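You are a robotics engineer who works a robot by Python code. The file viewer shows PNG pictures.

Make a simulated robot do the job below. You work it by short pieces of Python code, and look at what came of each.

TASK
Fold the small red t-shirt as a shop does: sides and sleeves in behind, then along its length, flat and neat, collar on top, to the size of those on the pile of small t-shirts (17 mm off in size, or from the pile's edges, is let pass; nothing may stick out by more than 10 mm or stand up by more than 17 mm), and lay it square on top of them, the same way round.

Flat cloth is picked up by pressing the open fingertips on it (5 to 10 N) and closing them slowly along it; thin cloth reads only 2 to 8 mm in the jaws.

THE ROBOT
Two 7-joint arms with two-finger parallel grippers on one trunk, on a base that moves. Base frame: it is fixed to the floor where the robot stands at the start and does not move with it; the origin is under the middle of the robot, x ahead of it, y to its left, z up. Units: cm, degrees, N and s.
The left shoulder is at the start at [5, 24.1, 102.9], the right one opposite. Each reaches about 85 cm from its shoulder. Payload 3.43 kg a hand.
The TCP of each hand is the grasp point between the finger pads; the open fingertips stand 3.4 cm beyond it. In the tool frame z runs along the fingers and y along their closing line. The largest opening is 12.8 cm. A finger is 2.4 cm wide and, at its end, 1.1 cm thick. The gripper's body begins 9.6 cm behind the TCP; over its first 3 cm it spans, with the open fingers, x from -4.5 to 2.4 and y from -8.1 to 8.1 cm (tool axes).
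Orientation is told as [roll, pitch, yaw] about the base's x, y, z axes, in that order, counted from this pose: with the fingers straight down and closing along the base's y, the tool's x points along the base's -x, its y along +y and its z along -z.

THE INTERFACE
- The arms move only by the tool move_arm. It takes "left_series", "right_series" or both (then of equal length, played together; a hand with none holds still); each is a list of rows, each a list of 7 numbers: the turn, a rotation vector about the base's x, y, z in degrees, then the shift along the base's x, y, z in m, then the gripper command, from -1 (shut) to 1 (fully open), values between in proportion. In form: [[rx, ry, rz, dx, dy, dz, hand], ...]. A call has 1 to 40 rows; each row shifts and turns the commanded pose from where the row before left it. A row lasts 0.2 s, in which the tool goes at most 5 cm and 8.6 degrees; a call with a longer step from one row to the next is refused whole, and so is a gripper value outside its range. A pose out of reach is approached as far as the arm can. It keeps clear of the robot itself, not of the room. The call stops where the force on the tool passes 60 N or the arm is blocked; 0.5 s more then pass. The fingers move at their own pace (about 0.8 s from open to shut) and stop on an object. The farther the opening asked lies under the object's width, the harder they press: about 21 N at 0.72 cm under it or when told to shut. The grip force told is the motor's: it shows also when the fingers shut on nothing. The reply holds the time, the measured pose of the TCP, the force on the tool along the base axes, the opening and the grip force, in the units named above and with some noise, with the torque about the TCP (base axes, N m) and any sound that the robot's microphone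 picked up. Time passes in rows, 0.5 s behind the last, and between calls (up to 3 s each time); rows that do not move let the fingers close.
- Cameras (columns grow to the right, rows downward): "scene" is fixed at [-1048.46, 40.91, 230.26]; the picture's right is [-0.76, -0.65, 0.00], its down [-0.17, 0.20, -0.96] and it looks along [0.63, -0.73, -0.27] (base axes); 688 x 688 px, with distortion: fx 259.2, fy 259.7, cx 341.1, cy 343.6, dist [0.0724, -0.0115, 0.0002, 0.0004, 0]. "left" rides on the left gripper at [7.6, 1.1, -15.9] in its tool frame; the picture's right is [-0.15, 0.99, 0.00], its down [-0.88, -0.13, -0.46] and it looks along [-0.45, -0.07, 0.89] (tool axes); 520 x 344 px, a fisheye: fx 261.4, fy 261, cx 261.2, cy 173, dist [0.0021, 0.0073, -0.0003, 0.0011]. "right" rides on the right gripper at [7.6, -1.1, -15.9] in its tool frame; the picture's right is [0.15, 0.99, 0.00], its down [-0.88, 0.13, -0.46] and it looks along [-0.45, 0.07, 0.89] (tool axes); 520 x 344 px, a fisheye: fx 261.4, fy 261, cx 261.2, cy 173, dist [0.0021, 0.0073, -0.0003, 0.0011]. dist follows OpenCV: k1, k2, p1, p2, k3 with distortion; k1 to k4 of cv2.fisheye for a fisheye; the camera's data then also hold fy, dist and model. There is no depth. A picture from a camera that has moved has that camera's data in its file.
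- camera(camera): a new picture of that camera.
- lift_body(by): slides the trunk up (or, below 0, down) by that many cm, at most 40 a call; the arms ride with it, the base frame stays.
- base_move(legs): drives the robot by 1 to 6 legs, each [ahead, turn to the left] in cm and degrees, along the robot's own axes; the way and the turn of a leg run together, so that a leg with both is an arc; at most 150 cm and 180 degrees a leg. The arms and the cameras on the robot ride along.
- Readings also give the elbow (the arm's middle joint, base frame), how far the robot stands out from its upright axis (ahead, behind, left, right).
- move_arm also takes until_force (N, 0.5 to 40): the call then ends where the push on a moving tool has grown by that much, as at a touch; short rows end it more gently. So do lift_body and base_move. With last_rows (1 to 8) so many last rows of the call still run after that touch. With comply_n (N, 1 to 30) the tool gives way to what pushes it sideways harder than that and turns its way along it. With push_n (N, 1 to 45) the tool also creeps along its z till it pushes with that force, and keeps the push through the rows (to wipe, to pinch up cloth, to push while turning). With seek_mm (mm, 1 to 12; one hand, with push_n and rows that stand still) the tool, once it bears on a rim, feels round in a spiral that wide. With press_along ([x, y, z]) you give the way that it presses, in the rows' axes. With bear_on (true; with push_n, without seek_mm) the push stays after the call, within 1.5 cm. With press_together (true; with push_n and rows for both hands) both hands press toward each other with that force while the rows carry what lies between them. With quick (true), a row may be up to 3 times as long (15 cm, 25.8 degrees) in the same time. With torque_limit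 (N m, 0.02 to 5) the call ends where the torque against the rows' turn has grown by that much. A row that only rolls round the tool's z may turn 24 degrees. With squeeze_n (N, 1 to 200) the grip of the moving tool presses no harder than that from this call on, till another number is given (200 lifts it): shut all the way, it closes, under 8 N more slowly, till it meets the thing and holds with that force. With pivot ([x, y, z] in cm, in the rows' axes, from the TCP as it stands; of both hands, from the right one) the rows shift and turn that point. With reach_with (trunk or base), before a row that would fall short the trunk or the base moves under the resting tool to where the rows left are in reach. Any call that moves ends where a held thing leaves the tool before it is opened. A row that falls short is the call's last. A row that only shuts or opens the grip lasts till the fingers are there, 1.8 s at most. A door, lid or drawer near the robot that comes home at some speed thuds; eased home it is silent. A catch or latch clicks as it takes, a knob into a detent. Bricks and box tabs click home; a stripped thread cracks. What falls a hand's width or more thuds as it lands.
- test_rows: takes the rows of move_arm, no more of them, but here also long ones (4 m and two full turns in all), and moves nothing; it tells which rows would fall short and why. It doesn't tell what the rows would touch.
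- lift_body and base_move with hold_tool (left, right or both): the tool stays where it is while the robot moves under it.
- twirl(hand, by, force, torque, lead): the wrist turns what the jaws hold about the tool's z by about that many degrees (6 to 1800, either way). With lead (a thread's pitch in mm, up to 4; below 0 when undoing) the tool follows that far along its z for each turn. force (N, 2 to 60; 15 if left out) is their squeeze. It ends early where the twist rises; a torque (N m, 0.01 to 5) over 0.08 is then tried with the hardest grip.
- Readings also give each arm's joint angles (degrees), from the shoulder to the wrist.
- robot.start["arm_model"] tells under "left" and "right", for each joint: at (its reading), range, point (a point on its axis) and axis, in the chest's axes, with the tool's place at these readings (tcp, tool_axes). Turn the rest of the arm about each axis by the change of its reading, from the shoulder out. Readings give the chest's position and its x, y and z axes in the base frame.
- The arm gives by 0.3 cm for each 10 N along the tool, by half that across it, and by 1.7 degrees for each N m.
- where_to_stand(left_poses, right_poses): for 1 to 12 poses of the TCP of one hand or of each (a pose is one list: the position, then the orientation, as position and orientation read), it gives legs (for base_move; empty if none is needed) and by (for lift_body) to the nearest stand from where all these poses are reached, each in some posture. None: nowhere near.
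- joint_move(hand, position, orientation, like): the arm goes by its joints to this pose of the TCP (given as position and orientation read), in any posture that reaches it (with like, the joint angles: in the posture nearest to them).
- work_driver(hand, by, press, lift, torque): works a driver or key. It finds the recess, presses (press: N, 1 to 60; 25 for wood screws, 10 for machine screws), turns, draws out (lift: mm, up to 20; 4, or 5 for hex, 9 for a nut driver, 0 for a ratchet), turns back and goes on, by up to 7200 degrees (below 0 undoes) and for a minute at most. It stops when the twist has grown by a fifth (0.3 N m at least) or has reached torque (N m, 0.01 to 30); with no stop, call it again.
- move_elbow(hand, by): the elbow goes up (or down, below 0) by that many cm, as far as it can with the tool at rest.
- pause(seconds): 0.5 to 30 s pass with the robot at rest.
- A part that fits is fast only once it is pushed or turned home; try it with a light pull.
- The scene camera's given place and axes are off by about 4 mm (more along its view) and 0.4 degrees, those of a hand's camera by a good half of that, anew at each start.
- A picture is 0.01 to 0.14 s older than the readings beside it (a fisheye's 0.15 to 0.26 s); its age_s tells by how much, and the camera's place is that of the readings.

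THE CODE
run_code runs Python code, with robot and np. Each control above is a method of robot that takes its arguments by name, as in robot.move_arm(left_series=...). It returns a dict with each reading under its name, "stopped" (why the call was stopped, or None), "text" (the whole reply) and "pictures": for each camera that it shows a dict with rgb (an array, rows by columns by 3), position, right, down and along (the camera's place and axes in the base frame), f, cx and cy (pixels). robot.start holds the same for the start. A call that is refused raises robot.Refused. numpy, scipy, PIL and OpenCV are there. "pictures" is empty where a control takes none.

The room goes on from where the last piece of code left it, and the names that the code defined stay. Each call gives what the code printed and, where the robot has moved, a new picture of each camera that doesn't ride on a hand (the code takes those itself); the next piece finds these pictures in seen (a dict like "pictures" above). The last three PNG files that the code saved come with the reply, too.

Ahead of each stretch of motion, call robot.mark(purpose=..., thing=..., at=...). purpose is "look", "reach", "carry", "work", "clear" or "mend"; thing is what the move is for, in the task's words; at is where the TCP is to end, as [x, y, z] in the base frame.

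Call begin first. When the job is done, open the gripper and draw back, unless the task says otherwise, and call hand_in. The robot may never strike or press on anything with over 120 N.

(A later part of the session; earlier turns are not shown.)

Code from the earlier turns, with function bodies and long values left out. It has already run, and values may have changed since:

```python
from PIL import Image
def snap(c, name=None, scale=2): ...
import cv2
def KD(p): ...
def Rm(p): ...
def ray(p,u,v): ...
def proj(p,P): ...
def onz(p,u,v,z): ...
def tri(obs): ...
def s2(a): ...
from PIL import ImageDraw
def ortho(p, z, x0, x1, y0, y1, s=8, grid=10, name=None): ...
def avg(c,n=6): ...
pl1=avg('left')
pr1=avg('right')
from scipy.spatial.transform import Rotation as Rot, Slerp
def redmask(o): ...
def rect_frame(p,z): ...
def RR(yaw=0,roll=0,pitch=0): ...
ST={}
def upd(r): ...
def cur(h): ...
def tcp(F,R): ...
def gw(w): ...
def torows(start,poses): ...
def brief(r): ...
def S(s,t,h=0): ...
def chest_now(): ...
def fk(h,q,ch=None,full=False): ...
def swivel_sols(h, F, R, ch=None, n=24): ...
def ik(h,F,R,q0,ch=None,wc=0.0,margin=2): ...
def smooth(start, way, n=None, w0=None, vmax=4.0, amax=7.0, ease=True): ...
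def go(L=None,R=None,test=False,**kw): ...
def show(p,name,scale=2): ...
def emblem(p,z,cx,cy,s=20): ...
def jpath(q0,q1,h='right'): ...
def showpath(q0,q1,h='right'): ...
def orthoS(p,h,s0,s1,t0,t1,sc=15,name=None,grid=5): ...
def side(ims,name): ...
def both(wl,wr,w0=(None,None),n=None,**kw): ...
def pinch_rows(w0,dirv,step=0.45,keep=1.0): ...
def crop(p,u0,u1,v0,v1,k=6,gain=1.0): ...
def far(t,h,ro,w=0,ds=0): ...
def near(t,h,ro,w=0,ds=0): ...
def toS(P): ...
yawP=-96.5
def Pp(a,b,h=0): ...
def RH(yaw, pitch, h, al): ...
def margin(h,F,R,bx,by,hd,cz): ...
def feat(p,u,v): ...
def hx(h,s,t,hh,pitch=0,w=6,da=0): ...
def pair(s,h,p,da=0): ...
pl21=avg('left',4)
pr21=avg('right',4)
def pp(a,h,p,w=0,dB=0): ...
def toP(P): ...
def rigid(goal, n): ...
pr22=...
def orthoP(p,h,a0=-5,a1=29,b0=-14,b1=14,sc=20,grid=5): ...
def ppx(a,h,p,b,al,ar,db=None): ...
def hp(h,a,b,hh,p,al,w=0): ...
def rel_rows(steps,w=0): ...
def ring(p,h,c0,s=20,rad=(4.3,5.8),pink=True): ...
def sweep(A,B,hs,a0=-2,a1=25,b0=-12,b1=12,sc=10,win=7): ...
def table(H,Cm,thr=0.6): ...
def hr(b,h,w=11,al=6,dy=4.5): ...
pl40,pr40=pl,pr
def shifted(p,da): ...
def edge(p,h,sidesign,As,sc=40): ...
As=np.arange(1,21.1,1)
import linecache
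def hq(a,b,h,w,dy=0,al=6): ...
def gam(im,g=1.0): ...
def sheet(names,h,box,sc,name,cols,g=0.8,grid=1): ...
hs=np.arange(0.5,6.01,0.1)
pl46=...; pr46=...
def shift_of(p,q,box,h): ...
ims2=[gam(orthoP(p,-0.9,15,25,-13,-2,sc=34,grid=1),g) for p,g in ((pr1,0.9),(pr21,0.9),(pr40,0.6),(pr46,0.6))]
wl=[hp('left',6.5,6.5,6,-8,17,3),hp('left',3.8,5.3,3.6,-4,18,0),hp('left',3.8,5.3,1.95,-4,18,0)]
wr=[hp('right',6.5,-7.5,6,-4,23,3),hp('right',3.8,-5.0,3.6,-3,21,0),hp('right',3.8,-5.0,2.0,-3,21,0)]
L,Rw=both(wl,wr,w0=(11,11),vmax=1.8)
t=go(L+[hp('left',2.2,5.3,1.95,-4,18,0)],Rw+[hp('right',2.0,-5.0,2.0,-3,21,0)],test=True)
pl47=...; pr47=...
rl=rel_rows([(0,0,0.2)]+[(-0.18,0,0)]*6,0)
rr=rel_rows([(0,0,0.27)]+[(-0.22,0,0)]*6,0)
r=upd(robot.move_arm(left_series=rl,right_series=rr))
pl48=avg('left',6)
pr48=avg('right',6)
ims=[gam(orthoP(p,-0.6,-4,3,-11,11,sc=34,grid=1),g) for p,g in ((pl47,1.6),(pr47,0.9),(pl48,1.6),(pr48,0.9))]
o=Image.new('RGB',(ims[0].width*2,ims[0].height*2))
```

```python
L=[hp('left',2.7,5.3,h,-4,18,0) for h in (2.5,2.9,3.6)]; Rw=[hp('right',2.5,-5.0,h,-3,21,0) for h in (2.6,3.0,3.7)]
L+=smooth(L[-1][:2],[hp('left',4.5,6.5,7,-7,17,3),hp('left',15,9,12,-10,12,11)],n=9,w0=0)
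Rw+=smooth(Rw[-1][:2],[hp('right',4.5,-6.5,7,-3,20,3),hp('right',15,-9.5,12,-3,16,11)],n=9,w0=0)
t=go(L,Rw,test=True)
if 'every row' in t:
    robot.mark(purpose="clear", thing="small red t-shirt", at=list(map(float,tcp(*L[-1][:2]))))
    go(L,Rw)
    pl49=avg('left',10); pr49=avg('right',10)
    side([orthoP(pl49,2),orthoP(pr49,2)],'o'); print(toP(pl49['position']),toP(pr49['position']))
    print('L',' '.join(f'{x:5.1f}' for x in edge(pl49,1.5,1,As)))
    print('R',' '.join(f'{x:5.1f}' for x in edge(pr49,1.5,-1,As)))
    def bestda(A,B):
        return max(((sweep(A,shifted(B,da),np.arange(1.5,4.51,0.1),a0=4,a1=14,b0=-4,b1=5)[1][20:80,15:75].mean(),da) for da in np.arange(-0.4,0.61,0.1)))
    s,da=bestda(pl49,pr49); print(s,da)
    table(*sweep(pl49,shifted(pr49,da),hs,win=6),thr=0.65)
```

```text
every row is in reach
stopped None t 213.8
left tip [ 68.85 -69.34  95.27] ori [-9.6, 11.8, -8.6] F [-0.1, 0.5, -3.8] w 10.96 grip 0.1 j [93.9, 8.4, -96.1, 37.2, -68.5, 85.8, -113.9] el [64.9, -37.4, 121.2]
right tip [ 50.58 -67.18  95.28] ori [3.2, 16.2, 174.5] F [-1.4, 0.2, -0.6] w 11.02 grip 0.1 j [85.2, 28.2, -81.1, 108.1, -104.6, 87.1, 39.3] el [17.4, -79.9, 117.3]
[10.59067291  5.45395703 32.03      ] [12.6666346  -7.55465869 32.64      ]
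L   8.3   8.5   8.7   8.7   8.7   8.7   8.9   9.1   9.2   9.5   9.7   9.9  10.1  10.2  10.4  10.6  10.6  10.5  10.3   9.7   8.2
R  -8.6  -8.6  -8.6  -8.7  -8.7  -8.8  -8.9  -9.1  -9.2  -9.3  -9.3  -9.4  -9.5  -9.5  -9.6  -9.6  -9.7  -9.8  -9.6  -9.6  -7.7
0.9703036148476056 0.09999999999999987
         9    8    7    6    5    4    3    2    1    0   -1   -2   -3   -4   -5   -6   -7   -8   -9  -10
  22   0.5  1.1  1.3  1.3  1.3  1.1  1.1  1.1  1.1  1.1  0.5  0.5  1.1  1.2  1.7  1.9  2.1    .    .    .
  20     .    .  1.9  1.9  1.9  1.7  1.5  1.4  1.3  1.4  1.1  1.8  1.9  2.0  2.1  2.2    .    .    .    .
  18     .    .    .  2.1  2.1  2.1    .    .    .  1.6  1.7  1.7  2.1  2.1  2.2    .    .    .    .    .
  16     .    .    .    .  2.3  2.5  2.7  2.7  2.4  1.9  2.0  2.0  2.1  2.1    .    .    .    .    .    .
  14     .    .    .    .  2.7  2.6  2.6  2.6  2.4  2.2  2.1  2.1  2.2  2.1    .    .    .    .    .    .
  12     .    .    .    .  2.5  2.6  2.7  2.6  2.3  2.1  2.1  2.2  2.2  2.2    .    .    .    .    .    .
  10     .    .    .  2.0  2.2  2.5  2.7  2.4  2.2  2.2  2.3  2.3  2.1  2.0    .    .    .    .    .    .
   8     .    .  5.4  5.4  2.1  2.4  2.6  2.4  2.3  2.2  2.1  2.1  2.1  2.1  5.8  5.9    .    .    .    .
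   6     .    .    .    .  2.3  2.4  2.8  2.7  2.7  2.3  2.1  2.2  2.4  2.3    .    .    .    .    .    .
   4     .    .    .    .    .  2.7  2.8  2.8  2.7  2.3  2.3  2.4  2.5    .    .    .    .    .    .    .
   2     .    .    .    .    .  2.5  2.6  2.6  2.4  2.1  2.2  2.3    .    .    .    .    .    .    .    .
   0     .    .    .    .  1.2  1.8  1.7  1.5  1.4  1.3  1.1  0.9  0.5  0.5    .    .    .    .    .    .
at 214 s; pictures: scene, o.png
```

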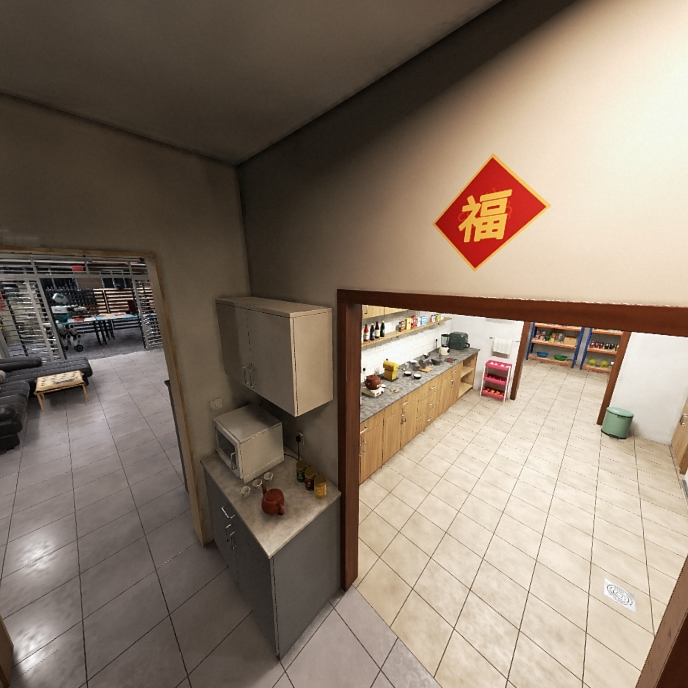

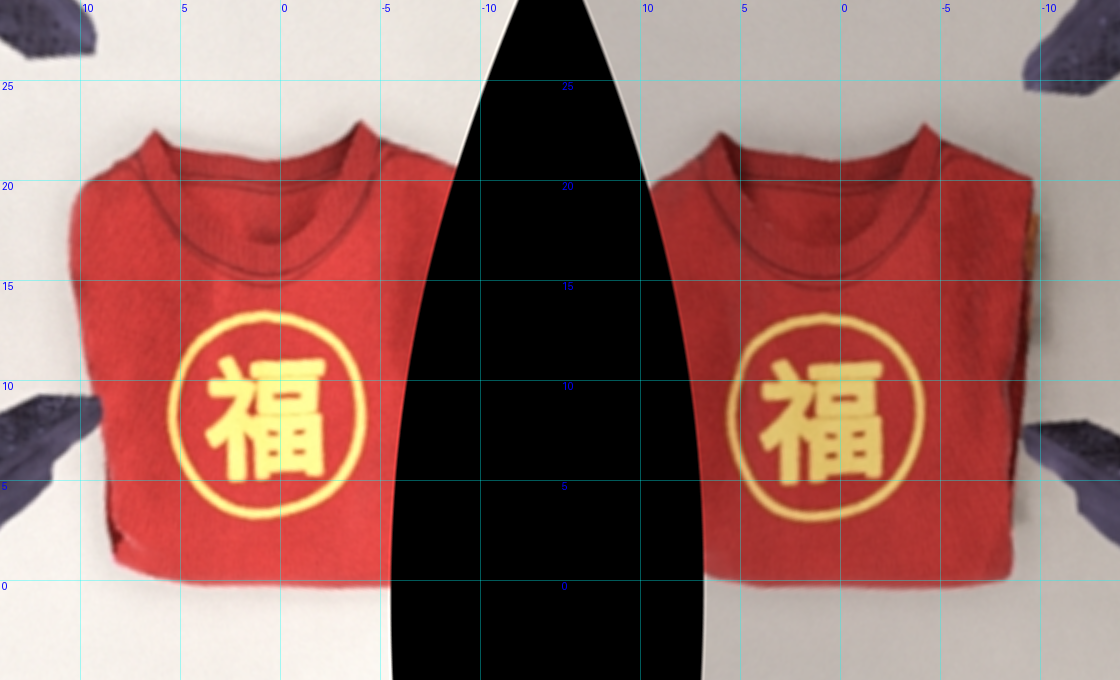

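```python
def raw(names,name,cols=3,s=1.0):
    ims=[]
    for k in names:
        im=Image.fromarray(globals()[k]['rgb']).resize((int(520*s),int(344*s)),Image.LANCZOS); ImageDraw.Draw(im).text((5,5),k,fill=(0,200,0)); ims.append(im)
    rows=(len(ims)+cols-1)//cols; o=Image.new('RGB',(cols*ims[0].width,rows*ims[0].height))
    for i,im in enumerate(ims): o.paste(im,((i%cols)*im.width,(i//cols)*im.height))
    o.save(name+'.png')
raw(['pl1','pr1','pl5','pr5','pl7' if 'pl7' in globals() else 'pr7','pl10','pr10','pr12','pl17','pr17','pl18','pr18'],'h1')
raw(['pl19','pr19','pl20','pr20','pl21','pr21','pl22','pr22','pl23','pr23','pl24','pr24','pl25','pr25'],'h2')
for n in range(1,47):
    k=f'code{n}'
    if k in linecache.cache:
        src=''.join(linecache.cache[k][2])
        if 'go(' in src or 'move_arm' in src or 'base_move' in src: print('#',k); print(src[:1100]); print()
```

```text
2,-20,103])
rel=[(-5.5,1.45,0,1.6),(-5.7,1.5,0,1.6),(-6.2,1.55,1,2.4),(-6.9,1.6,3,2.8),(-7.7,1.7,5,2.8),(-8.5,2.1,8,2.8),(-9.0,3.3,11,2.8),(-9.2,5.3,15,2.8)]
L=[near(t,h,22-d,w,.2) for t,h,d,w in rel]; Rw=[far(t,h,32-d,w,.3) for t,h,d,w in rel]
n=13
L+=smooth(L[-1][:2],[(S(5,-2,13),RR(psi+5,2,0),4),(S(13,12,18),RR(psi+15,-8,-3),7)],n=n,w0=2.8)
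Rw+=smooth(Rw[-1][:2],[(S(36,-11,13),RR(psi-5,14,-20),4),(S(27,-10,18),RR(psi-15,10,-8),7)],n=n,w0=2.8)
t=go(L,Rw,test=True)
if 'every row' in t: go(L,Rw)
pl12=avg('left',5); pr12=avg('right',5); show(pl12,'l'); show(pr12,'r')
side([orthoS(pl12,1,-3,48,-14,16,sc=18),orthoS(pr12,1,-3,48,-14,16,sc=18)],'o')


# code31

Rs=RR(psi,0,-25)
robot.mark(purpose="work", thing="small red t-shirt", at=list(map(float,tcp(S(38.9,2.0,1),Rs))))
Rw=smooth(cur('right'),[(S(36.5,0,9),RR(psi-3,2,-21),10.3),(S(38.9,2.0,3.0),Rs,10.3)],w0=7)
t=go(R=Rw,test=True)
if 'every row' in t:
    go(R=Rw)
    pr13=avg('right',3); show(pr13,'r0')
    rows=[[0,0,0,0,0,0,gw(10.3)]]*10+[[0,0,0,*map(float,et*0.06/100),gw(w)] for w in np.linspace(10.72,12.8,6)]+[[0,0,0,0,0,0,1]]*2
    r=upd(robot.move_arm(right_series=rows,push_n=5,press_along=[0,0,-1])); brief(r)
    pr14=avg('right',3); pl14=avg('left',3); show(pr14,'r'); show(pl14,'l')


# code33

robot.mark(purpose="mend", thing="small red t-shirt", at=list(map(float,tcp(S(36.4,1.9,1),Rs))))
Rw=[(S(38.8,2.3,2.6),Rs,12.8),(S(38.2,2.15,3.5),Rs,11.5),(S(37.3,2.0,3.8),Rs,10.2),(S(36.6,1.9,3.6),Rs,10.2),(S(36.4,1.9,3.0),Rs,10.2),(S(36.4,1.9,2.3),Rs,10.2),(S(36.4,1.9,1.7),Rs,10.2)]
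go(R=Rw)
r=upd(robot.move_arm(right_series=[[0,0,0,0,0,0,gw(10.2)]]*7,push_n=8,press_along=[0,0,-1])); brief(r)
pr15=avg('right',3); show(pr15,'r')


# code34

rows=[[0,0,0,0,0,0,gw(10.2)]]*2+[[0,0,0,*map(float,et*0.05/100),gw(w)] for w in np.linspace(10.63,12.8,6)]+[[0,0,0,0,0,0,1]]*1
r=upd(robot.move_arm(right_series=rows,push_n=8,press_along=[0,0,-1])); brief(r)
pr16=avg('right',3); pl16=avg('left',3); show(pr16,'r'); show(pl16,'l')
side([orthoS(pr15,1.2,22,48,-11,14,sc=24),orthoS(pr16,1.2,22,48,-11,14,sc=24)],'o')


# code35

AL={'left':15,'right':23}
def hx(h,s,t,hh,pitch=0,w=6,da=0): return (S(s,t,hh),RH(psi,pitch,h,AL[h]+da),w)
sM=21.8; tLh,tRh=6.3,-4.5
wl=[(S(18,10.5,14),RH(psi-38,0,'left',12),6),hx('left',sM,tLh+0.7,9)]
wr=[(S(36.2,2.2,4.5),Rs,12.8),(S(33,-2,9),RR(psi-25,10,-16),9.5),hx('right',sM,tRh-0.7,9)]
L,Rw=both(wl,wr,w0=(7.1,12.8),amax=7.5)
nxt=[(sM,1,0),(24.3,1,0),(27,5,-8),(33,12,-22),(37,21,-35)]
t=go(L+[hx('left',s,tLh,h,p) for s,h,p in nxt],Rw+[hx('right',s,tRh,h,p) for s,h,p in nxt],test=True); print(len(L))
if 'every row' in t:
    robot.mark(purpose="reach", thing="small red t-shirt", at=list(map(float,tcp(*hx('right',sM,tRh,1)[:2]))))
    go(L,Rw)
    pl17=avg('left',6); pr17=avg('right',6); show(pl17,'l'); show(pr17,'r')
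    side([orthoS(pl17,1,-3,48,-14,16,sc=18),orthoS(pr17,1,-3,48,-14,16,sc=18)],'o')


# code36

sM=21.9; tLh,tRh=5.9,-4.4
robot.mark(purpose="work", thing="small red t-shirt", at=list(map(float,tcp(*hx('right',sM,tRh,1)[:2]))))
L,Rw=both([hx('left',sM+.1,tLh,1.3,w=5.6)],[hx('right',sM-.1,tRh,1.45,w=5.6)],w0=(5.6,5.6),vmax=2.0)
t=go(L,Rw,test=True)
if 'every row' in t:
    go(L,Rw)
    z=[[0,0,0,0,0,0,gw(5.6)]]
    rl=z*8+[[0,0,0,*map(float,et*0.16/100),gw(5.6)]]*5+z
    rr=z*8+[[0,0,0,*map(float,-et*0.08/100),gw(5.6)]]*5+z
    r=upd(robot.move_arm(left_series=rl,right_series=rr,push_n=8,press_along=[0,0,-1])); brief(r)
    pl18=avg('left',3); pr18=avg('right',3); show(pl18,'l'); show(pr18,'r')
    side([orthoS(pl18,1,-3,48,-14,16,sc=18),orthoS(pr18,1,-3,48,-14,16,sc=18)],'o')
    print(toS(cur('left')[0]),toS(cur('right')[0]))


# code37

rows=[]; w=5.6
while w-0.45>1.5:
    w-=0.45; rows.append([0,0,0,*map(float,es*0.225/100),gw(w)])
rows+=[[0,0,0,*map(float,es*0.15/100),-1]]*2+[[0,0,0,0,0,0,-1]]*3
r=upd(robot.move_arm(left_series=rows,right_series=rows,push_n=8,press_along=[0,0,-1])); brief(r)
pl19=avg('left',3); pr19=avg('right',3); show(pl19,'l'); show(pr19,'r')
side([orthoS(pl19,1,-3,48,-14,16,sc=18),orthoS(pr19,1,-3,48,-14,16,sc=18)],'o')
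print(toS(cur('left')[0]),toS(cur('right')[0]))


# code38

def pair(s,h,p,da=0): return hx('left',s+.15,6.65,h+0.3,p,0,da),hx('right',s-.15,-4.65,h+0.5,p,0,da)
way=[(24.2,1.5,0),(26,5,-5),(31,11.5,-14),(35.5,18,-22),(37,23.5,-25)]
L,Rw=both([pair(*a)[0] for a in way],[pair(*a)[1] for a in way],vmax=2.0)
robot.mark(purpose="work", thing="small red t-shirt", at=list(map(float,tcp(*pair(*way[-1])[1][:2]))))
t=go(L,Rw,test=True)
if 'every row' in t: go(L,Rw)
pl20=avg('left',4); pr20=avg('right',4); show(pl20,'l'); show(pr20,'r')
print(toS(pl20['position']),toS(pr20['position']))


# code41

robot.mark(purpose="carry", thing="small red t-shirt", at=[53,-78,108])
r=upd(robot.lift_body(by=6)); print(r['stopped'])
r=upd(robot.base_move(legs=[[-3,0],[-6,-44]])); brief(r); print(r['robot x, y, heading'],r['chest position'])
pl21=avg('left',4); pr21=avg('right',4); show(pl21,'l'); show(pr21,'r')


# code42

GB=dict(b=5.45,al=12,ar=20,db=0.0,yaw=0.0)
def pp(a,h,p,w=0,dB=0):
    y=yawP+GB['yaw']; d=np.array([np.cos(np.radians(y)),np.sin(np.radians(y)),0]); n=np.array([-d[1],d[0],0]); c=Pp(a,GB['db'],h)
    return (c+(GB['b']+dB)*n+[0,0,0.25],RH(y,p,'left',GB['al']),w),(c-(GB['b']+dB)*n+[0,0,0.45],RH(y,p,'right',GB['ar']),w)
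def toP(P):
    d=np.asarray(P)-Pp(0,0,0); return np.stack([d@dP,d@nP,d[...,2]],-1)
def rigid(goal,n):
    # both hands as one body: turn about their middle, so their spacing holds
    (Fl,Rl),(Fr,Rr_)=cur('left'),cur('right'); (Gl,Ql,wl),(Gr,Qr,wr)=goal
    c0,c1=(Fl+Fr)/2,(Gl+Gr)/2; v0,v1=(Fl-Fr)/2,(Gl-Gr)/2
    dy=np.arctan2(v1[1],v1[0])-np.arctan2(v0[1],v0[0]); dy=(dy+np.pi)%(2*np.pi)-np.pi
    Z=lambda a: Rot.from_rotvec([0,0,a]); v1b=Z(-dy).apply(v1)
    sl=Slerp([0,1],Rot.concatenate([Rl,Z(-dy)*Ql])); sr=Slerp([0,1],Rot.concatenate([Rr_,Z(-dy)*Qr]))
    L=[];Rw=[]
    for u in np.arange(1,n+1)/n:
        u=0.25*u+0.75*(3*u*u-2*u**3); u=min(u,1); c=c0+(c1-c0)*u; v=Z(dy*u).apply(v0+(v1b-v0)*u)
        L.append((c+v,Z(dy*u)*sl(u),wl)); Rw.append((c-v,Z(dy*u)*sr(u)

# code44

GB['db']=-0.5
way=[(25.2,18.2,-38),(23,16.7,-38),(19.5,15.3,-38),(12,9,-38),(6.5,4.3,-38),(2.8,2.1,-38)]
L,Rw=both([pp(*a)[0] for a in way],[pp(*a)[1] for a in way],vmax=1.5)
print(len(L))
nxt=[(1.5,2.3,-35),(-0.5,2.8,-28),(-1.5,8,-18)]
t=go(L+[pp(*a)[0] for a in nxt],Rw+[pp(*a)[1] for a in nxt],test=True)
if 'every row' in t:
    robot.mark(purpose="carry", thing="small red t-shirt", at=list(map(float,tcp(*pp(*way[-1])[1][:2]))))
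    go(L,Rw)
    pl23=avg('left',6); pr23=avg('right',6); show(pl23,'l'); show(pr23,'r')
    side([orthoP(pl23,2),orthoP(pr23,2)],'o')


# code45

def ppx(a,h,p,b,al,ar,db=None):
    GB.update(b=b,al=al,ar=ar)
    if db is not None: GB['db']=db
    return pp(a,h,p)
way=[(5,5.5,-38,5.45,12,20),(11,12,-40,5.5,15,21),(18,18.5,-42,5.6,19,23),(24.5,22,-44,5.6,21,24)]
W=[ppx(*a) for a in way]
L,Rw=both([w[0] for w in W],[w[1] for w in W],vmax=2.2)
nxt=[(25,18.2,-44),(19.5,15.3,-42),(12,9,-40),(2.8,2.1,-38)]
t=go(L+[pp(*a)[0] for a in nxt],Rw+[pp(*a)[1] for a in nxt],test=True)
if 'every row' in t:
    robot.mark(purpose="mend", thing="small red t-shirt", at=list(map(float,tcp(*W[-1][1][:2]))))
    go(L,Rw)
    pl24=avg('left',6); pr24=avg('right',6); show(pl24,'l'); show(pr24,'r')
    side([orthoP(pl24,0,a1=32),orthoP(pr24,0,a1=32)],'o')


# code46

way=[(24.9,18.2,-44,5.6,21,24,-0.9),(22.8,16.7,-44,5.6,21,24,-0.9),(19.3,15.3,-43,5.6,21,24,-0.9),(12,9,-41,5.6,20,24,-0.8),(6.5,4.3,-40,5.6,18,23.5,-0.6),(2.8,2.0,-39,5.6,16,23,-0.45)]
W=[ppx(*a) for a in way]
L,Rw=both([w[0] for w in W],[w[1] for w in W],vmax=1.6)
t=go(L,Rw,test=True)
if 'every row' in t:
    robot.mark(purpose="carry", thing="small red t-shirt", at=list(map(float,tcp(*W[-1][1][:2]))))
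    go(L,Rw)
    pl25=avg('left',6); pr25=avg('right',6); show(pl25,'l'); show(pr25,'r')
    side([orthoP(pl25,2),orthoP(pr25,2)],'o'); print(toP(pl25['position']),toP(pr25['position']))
at 214 s; pictures: h1.png, h2.png
```

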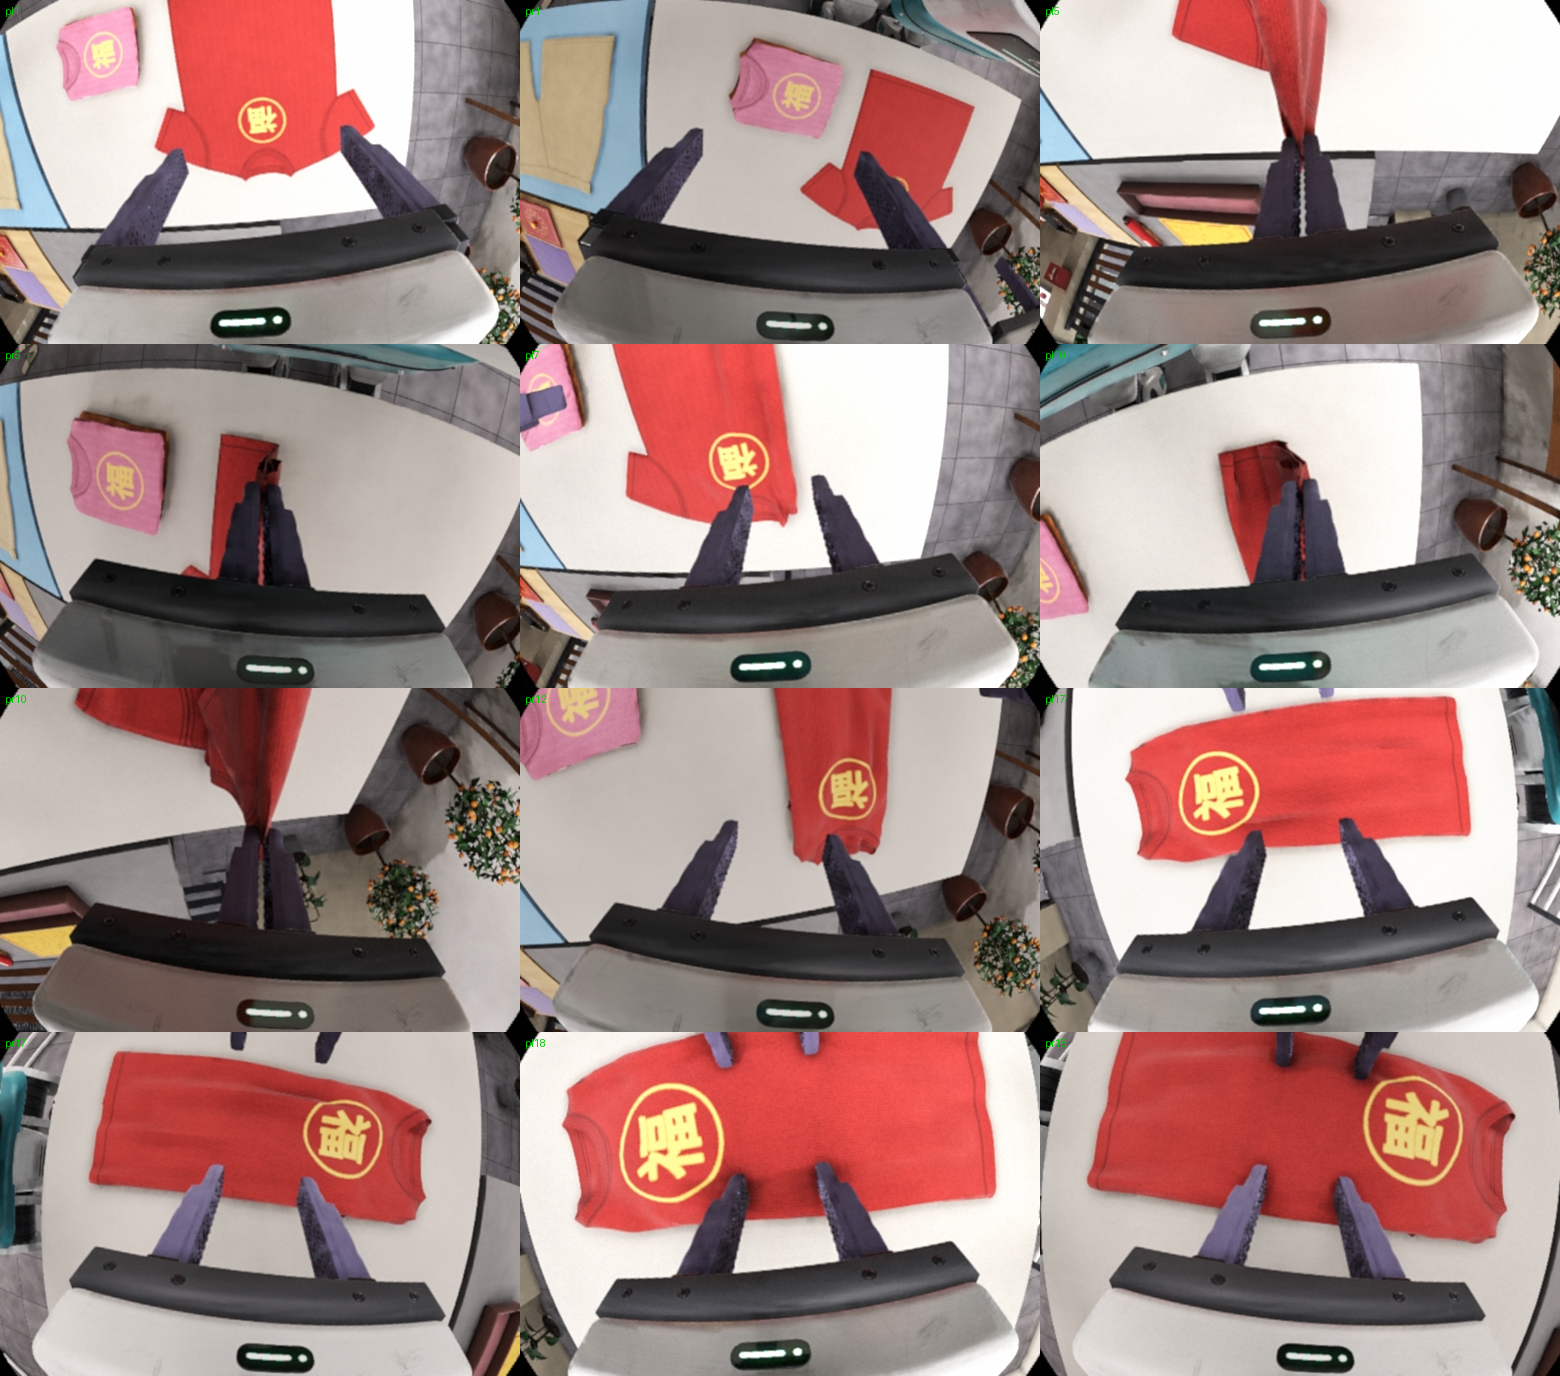

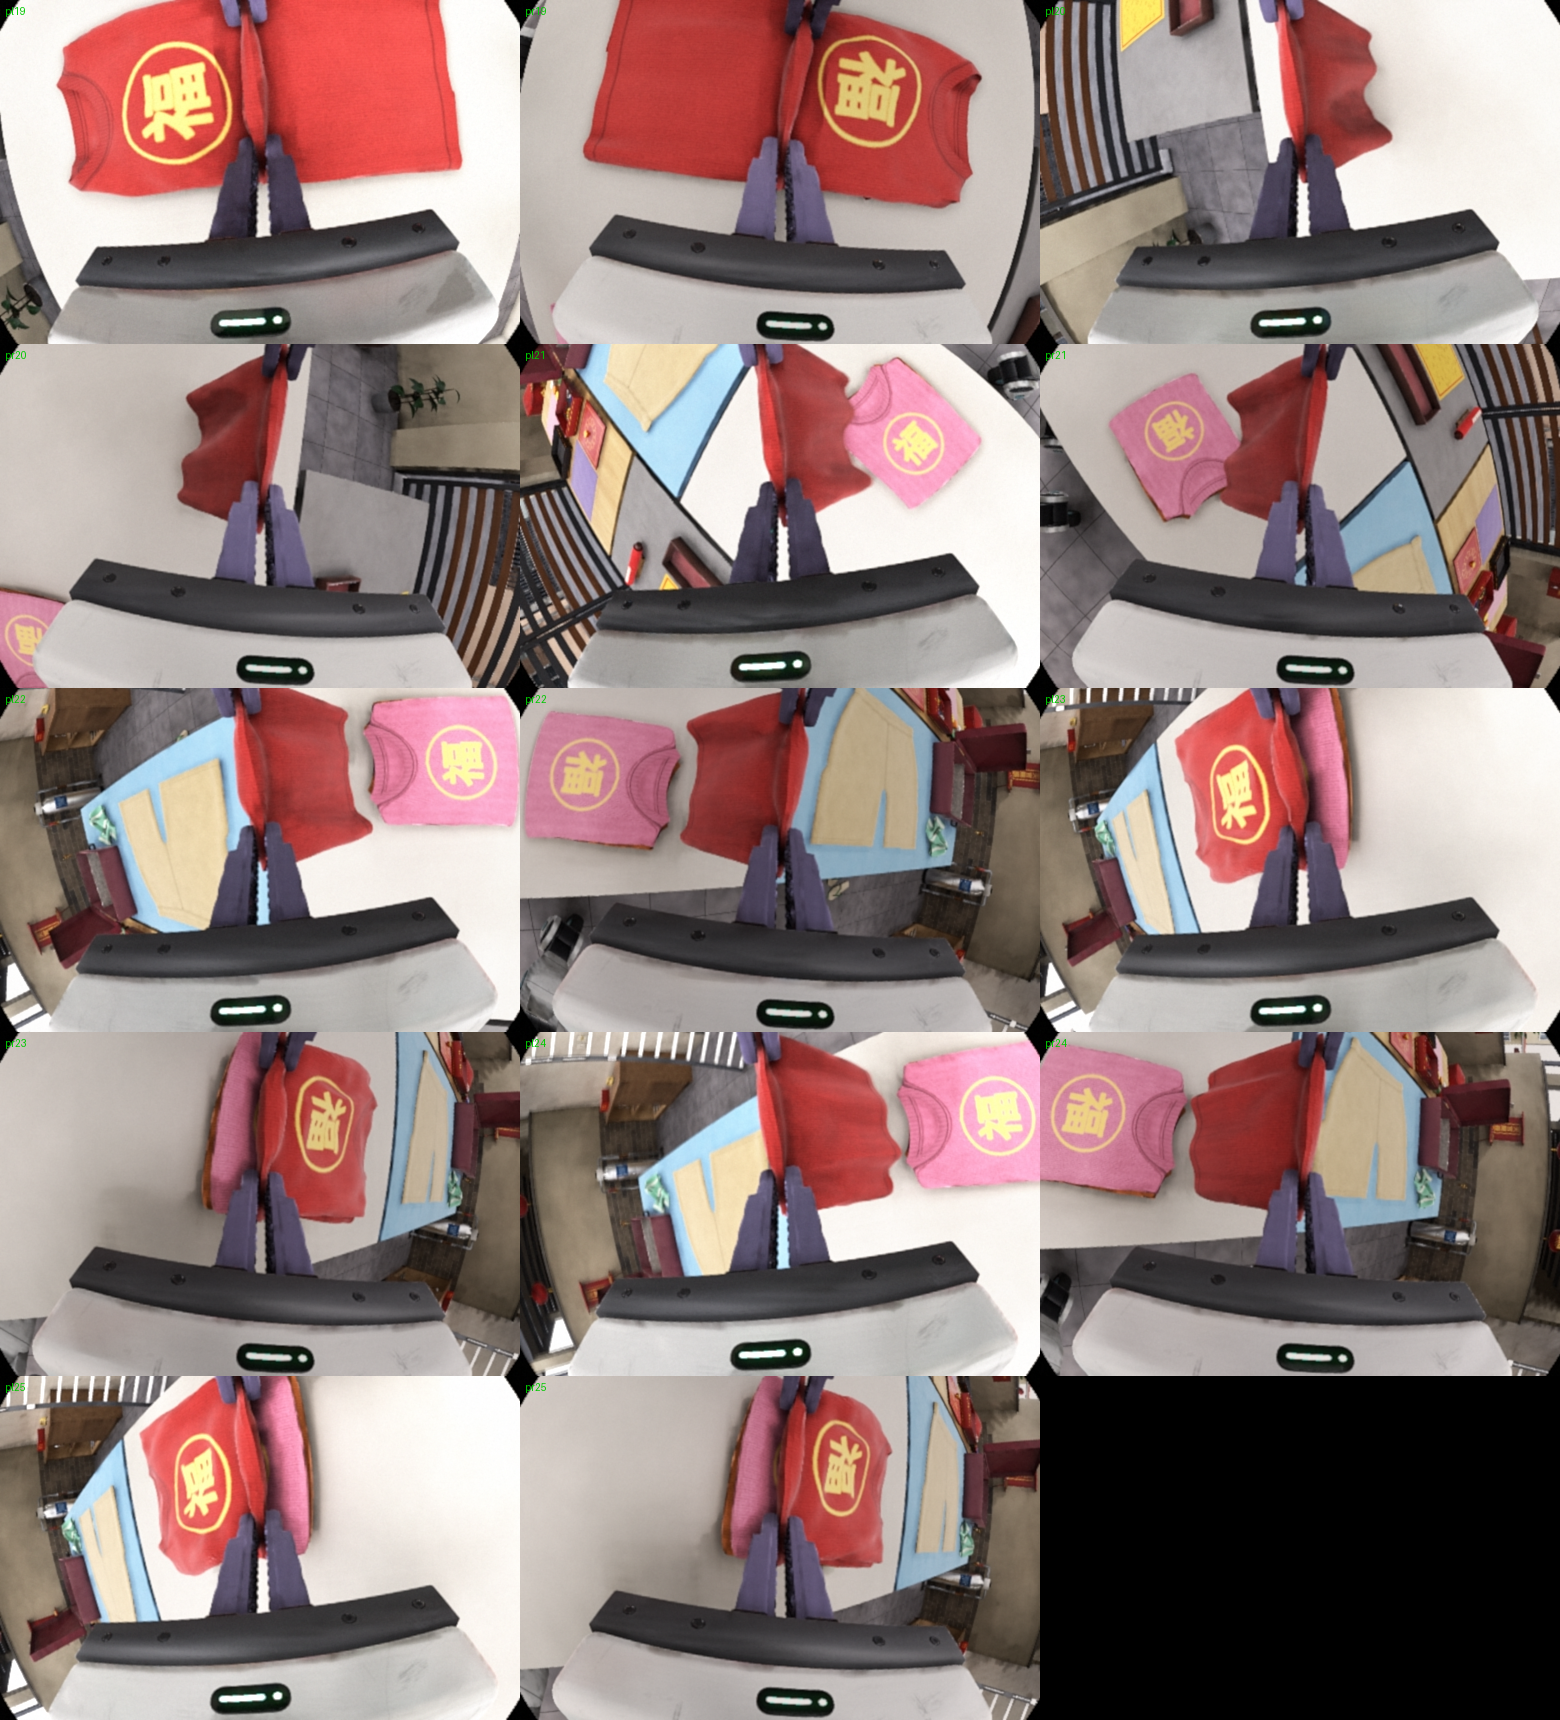

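```python
im=orthoP(pl1,-2.9,-62,0,-20,40,sc=16); im.save('pattern.png')
am=robot.start['arm_model']
for h in ('left','right'):
    js=am[h]
    try: print(h,[ (j['range']) for j in (js['joints'] if isinstance(js,dict) and 'joints' in js else js)])
    except Exception as e: print(h,type(js), list(js.keys()) if isinstance(js,dict) else None, e)
```

```text
left <class 'dict'> ['at', 'range', 'point', 'axis', 'slides', 'tcp', 'tool_axes'] string indices must be integers, not 'str'
right <class 'dict'> ['at', 'range', 'point', 'axis', 'slides', 'tcp', 'tool_axes'] string indices must be integers, not 'str'
at 214 s; pictures: pattern.png
```

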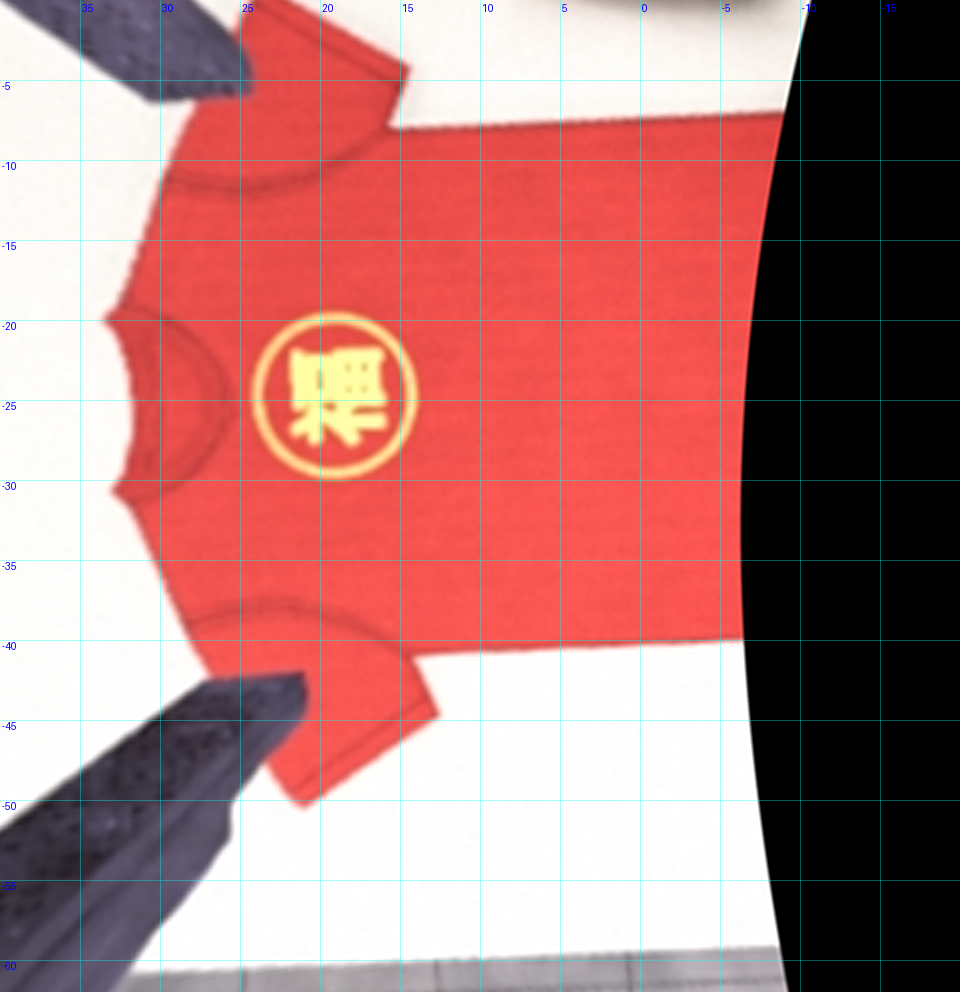

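```python
for h in ('left','right'): print(h,np.round(am[h]['range']).tolist())
def RB(p,dy=0,roll=0): return Rot.from_euler('z',yawP+dy,degrees=True)*Rot.from_euler('y',p,degrees=True)*Rot.from_euler('x',roll,degrees=True)
def hb(a,b,h,p,w=0,dy=0,roll=0): return (Pp(a,b,h),RB(p,dy,roll),w)
print('LEFT'); go([hb(20,3,8,-20,4,45),hb(21.2,0.8,5,-25,4),hb(21.2,0.8,1.6,-25,4),hb(17.5,0,8,-30,0)],None,test=True)
for p in (55,62,70):
    print('RIGHT',p); go(None,[hb(24,-8,12,15,4,-50),hb(27,0.5,6,p,0),hb(16,0.5,3.5,p,0),hb(16,0.5,2,p,9)],test=True)
def pose6(F,R): return [*map(float,tcp(F,R)),*map(float,R.as_euler('xyz',degrees=True))]
for p in (60,70):
    r=robot.where_to_stand(left_poses=[pose6(*hb(21.2,0.8,1.6,-25)[:2]),pose6(*hb(17.5,0,8,-30)[:2])],right_poses=[pose6(*hb(27,0.5,6,p)[:2]),pose6(*hb(16,0.5,2,p)[:2])]); print(p,r['text'])
```

```text
left [[-66.0, 170.0], [-23.0, 147.0], [-147.0, 147.0], [2.0, 144.0], [-164.0, 164.0], [-115.0, 115.0], [-172.0, 172.0]]
right [[-66.0, 170.0], [-23.0, 147.0], [-147.0, 147.0], [2.0, 144.0], [-164.0, 164.0], [-115.0, 115.0], [-172.0, 172.0]]
LEFT
left hand would fall short: row 1, 2 (row 1: the arm would meet the other arm; short by 0.9 cm and 5.0 degrees; another posture of the arm reaches the last pose; with reach_with the robot looks for a place from which the rows are in reach)
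RIGHT 55
right hand would fall short: row 2, 3, 4 (row 2: the arm is stretched; short by 5.5 cm and 27.0 degrees; no clear posture reaches the last pose from here; it does with the base 10.0 cm ahead and 0.0 to the left and the trunk moved by -15.0; it does with the tool turned by [-23.0, -10.0, -17.0] degrees about the base axes; with reach_with the robot looks for a place from which the rows are in reach)
RIGHT 62
right hand would fall short: row 2, 3, 4 (row 2: the arm is stretched; short by 5.9 cm and 30.0 degrees; no clear posture reaches the last pose from here; it does with the base 10.0 cm ahead and 0.0 to the left and the trunk moved by -15.0; with reach_with the robot looks for a place from which the rows are in reach)
RIGHT 70
right hand would fall short: row 2, 3, 4 (row 2: the arm is stretched; short by 6.4 cm and 34.0 degrees; no clear posture reaches the last pose from here; it does with the base 20.0 cm ahead and 0.0 to the left; with reach_with the robot looks for a place from which the rows are in reach)
60 legs: [[0.0, -45.0], [31.82, 0.0], [0.0, 60.0]]
by: -10.0
70 legs: [[0.0, -33.7], [27.04, 0.0], [0.0, 63.7]]
by: 0.0
at 214 s; pictures: scene
```

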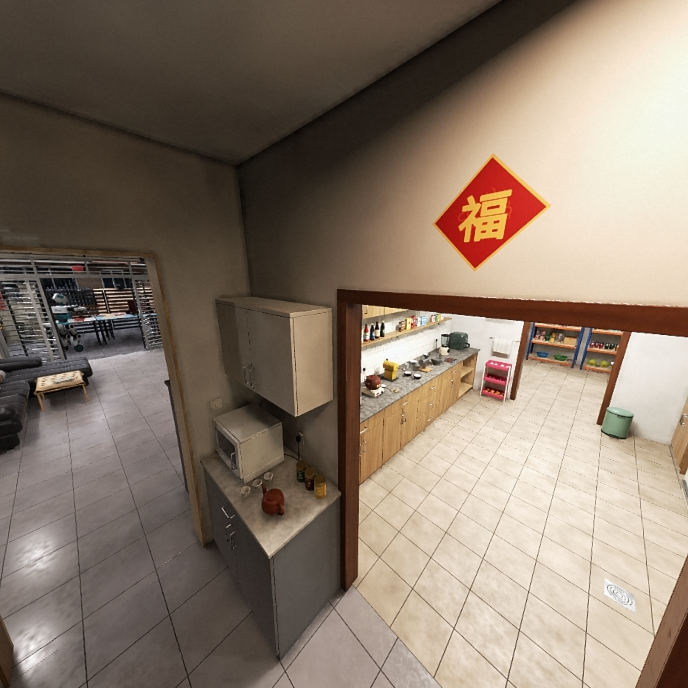

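```python
print({k:v for k,v in ST.items() if k not in ('pictures','text')})
def orthoW(p,z,x0,x1,y0,y1,sc=4):
    X=x1-(np.arange(int((x1-x0)*sc))+.5)/sc; Y=y1-(np.arange(int((y1-y0)*sc))+.5)/sc
    XX,YY=np.meshgrid(X,Y,indexing='ij'); P=np.stack([XX,YY,np.full_like(XX,z)],-1)
    uv=proj(p,P).astype(np.float32); im=Image.fromarray(cv2.remap(p['rgb'],uv[...,0],uv[...,1],cv2.INTER_CUBIC)); d=ImageDraw.Draw(im,'RGBA')
    for x in np.arange(np.ceil(x0/20)*20,x1,20): d.line([(0,(x1-x)*sc),(im.width,(x1-x)*sc)],fill=(0,255,255,90)); d.text((2,(x1-x)*sc),f'{x:g}',fill=(255,255,0,255))
    for y in np.arange(np.ceil(y0/20)*20,y1,20): d.line([((y1-y)*sc,0),((y1-y)*sc,im.height)],fill=(0,255,255,90)); d.text(((y1-y)*sc+2,2),f'{y:g}',fill=(255,255,0,255))
    return im
ims=[gam(orthoW(p,0,-50,70,-160,20),0.7) for p in (pr1,pr21,pr22,pr49)]
o=Image.new('RGB',(ims[0].width*2,ims[0].height*2))
for i,im in enumerate(ims): o.paste(im,((i%2)*im.width,(i//2)*im.height))
o.save('floor.png')
```

```text
{'stopped': None, 'clock': 213.8, 'left_position': [69.61, -68.88, 98.55], 'left_orientation': [-9.6, 11.8, -8.6], 'left_wrist_force': [-0.1, 0.5, -3.8], 'left_ft_torque': [-0.29, 0.34, 0.0], 'left_width': 10.96, 'left_finger_force': 0.1, 'left_joint angles': [93.9, 8.4, -96.1, 37.2, -68.5, 85.8, -113.9], 'left_elbow': [64.9, -37.4, 121.2], 'right_position': [49.66, -66.9, 98.54], 'right_orientation': [3.2, 16.2, 174.5], 'right_wrist_force': [-1.4, 0.2, -0.6], 'right_ft_torque': [-0.09, -0.16, -0.12], 'right_width': 11.02, 'right_finger_force': 0.1, 'right_joint angles': [85.2, 28.2, -81.1, 108.1, -104.6, 87.1, 39.3], 'right_elbow': [17.4, -79.9, 117.3], 'trunk travel left (down, up)': [-36.1, 4.0], 'robot x, y, heading': [20.61, -29.97, -45.5], 'stands out': [69.0, 28.0, 33.0, 43.0], 'chest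 position': [20.76, -30.27, 119.32], 'chest axes': [[0.698, -0.7161, 0.0], [0.7161, 0.698, -0.0001], [0.0001, 0.0001, 1.0]], "left joints allow a turn about the tool's z of": [60.0, -290.0], "right joints allow a turn about the tool's z of": [140.0, -210.0], 'left_mean force': [-0.54, -1.3, 5.71], 'right_mean force': [0.07, -0.25, 1.0], 'stopped in row 7 (right hand)': "the force on the tool changed by as much as was asked; the commanded pose now lies on the row's line, as far along as the tool got"}
at 214 s; pictures: floor.png
```

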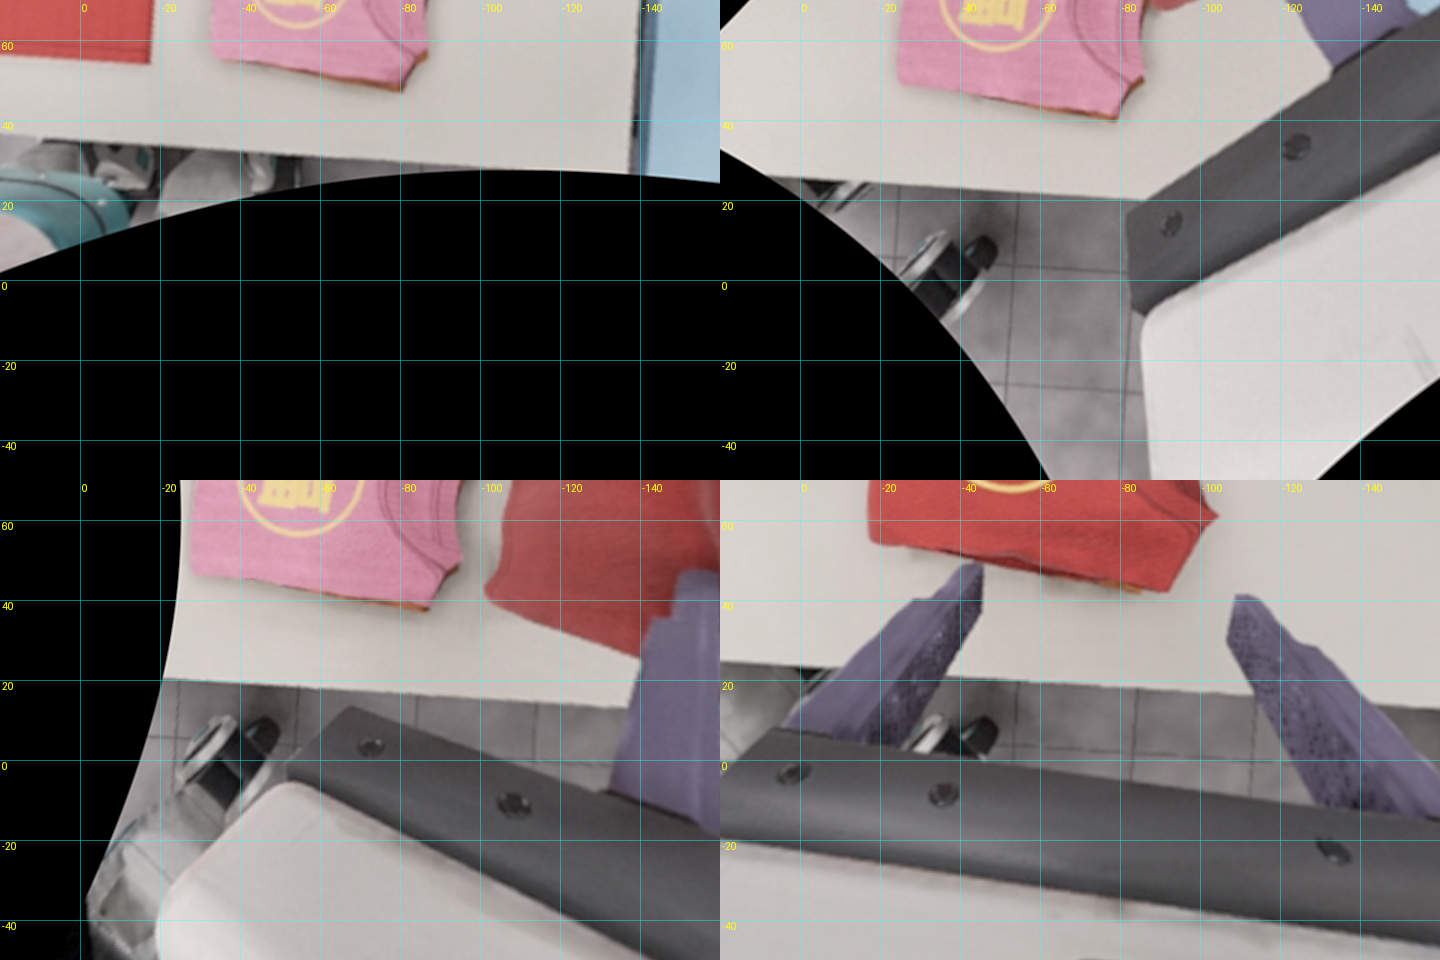

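```python
from scipy.optimize import least_squares
def fk(h,q,all_=False):
    m=am[h]; R=np.eye(3); t=np.zeros(3); pts=[]
    for i in range(7):
        ax=np.array(m['axis'][i],float); p=np.array(m['point'][i],float); pts.append(R@p+t)
        Ri=Rot.from_rotvec(ax/np.linalg.norm(ax)*np.radians(q[i]-m['at'][i])).as_matrix()
        t=t+R@(p-Ri@p); R=R@Ri
    P=R@np.array(m['tcp'],float)+t; A=R@np.array(m['tool_axes'],float).T
    return (P,A,np.array(pts)) if all_ else (P,A)
def chest(x,y,hd,z): return np.array([x,y,z])+Rot.from_euler('z',hd,degrees=True).apply([0.32,-0.1,0]),Rot.from_euler('z',hd-0.2,degrees=True).as_matrix()
C0=chest(20.61,-29.97,-45.5,119.32)
for h in ('left','right'):
    P,A=fk(h,ST[h+'_joint angles']); print(h,(C0[0]+C0[1]@P).round(1),ST[h+'_position'])
    F,R=cur(h); print((C0[1]@A-R.as_matrix()@np.diag([-1,1,-1])).round(2).tolist())
def ik(h,C,F,R,q0):
    P=C[1].T@(tcp(F,R)-C[0]); A=C[1].T@R.as_matrix()@np.diag([-1,1,-1]); rg=np.array(am[h]['range'],float); mid=rg.mean(1); half=(rg[:,1]-rg[:,0])/2
    def f(q):
        p,a=fk(h,q); return np.r_[(p-P),Rot.from_matrix(a@A.T).as_rotvec()*30,(q-q0)*0.002,0.3*((q-mid)/half)**7]
    s=least_squares(f,np.clip(q0,rg[:,0]+1,rg[:,1]-1),bounds=(rg[:,0],rg[:,1]),max_nfev=60)
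    return s.x,np.linalg.norm(f(s.x)[:6]),np.minimum(s.x-rg[:,0],rg[:,1]-s.x).min()
PL=[hb(20,3,8,-15,4,45),hb(21.2,0.8,1.6,-25),hb(17.5,0,8,-30)]; PR=[hb(24,-8,12,15,4,-50),hb(28,0.5,7,55),hb(27,0.5,6,68),hb(16,0.5,2,68)]
for (x,y,hd,z) in [(20.6,-30,-45.5,104),(25,-37,-45.5,106),(24,-42,-60,106),(26,-45,-45,106),(26,-45,-45,112),(26,-45,-30,110),(25,-52,-45,110),(25,-52,-30,110),(25,-52,-30,119),(25,-57,-15,119),(25,-57,-15,110),(25,-62,-30,110)]:
    C=chest(x,y,hd,z); out=[]
    for h,PP in (('left',PL),('right',PR)):
        q=np.array(ST[h+'_joint angles']); e=[];mg=[]
        for F,R,_ in PP: q,er,m_=ik(h,C,F,R,q); e.append(er); mg.append(m_)
        out.append(f"{h} err {max(e):.2f} margin {min(mg):.0f} q {q.round().astype(int).tolist()}")
    print((x,y,hd,z),*out)
```

```text
left [ 69.6 -68.9  98.5] [69.61, -68.88, 98.55]
[[0.0, -0.0, -0.0], [-0.0, -0.0, -0.0], [0.0, -0.0, 0.0]]
right [ 49.7 -67.   98.5] [49.66, -66.9, 98.54]
[[0.0, -0.0, -0.0], [-0.0, 0.0, 0.0], [-0.0, -0.0, -0.0]]
(20.6, -30, -45.5, 104) left err 0.01 margin 2 q [99, 26, -83, 89, -89, 71, -165] right err 10.35 margin 2 q [83, 0, -95, 8, -25, 110, -110]
(25, -37, -45.5, 106) left err 0.00 margin 17 q [106, 35, -92, 111, -89, 65, -152] right err 3.78 margin 0 q [85, 7, -110, 32, -11, 99, -110]
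(24, -42, -60, 106) left err 0.00 margin 11 q [112, 66, -94, 133, -89, 70, -147] right err 6.52 margin 2 q [80, -21, -93, 8, -29, 106, -108]
(26, -45, -45, 106) left err 0.00 margin 17 q [109, 47, -92, 127, -88, 66, -148] right err 0.01 margin 13 q [82, 18, -96, 63, -24, 80, -98]
(26, -45, -45, 112) left err 0.00 margin 14 q [107, 47, -102, 130, -98, 57, -144] right err 0.01 margin 11 q [75, 15, -95, 56, -28, 81, -103]
(26, -45, -30, 110) left err 0.01 margin 14 q [104, 28, -96, 115, -90, 58, -156] right err 0.00 margin 18 q [66, 42, -80, 81, -37, 73, -93]
(25, -52, -45, 110) left err 0.01 margin 4 q [109, 63, -98, 140, -92, 62, -151] right err 0.00 margin 23 q [68, 14, -81, 68, -43, 74, -89]
(25, -52, -30, 110) left err 0.01 margin 13 q [104, 42, -95, 127, -89, 59, -159] right err 0.00 margin 16 q [57, 36, -69, 88, -49, 68, -81]
(25, -52, -30, 119) left err 0.00 margin 17 q [106, 38, -116, 127, -104, 42, -151] right err 0.00 margin 12 q [48, 31, -67, 77, -55, 70, -92]
(25, -57, -15, 119) left err 0.02 margin 4 q [106, 28, -116, 121, -93, 38, -168] right err 0.85 margin 0 q [37, 49, -64, 98, -53, 53, -88]
(25, -57, -15, 110) left err 0.01 margin 0 q [92, 32, -83, 121, -88, 66, -172] right err 0.01 margin 3 q [54, 57, -73, 109, -46, 49, -79]
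(25, -62, -30, 110) left err 0.01 margin 3 q [98, 64, -87, 141, -86, 64, -168] right err 0.00 margin 16 q [50, 26, -64, 97, -66, 61, -66]
at 214 s; pictures: none, as the robot has not moved
```

```python
s=robot.start
print({k:v for k,v in s.items() if k in ('stands out','robot x, y, heading','chest position','left_position','right_position')})
print(s['text'][:1500])
pp_=s['pictures']; print(list(pp_))
side([gam(Image.fromarray(pp_[c]['rgb']).resize((780,516)),0.8) for c in pp_ if c!='scene'] or [Image.new('RGB',(10,10))],'st')
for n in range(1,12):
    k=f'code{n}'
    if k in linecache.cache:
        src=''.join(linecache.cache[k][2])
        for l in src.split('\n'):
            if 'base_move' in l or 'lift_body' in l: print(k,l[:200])
raw([k for k in ('pl0','pr0','pl2','pr2','pr3','pr6','pr7','pl8','pr8') if k in globals()],'h3')
```

```text
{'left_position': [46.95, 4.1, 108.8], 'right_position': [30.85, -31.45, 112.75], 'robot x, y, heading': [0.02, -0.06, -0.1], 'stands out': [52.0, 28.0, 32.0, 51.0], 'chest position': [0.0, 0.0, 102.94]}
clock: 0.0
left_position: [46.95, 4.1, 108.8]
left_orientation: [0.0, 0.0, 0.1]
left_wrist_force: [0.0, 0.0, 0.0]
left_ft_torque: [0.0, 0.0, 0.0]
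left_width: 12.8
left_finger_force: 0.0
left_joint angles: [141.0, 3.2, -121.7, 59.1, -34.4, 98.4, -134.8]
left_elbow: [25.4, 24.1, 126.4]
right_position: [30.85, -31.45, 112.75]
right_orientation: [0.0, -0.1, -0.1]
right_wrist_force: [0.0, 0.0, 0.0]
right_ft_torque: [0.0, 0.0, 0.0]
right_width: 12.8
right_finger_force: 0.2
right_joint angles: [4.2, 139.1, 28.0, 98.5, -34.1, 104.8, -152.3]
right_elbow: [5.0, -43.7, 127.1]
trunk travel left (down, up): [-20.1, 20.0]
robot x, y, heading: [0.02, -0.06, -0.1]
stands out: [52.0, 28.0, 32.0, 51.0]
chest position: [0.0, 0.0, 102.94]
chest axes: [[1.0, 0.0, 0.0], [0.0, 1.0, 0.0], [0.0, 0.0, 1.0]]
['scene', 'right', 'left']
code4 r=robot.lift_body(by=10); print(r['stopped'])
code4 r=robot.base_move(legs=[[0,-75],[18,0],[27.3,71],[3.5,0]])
at 214 s; pictures: st.png, h3.png
```

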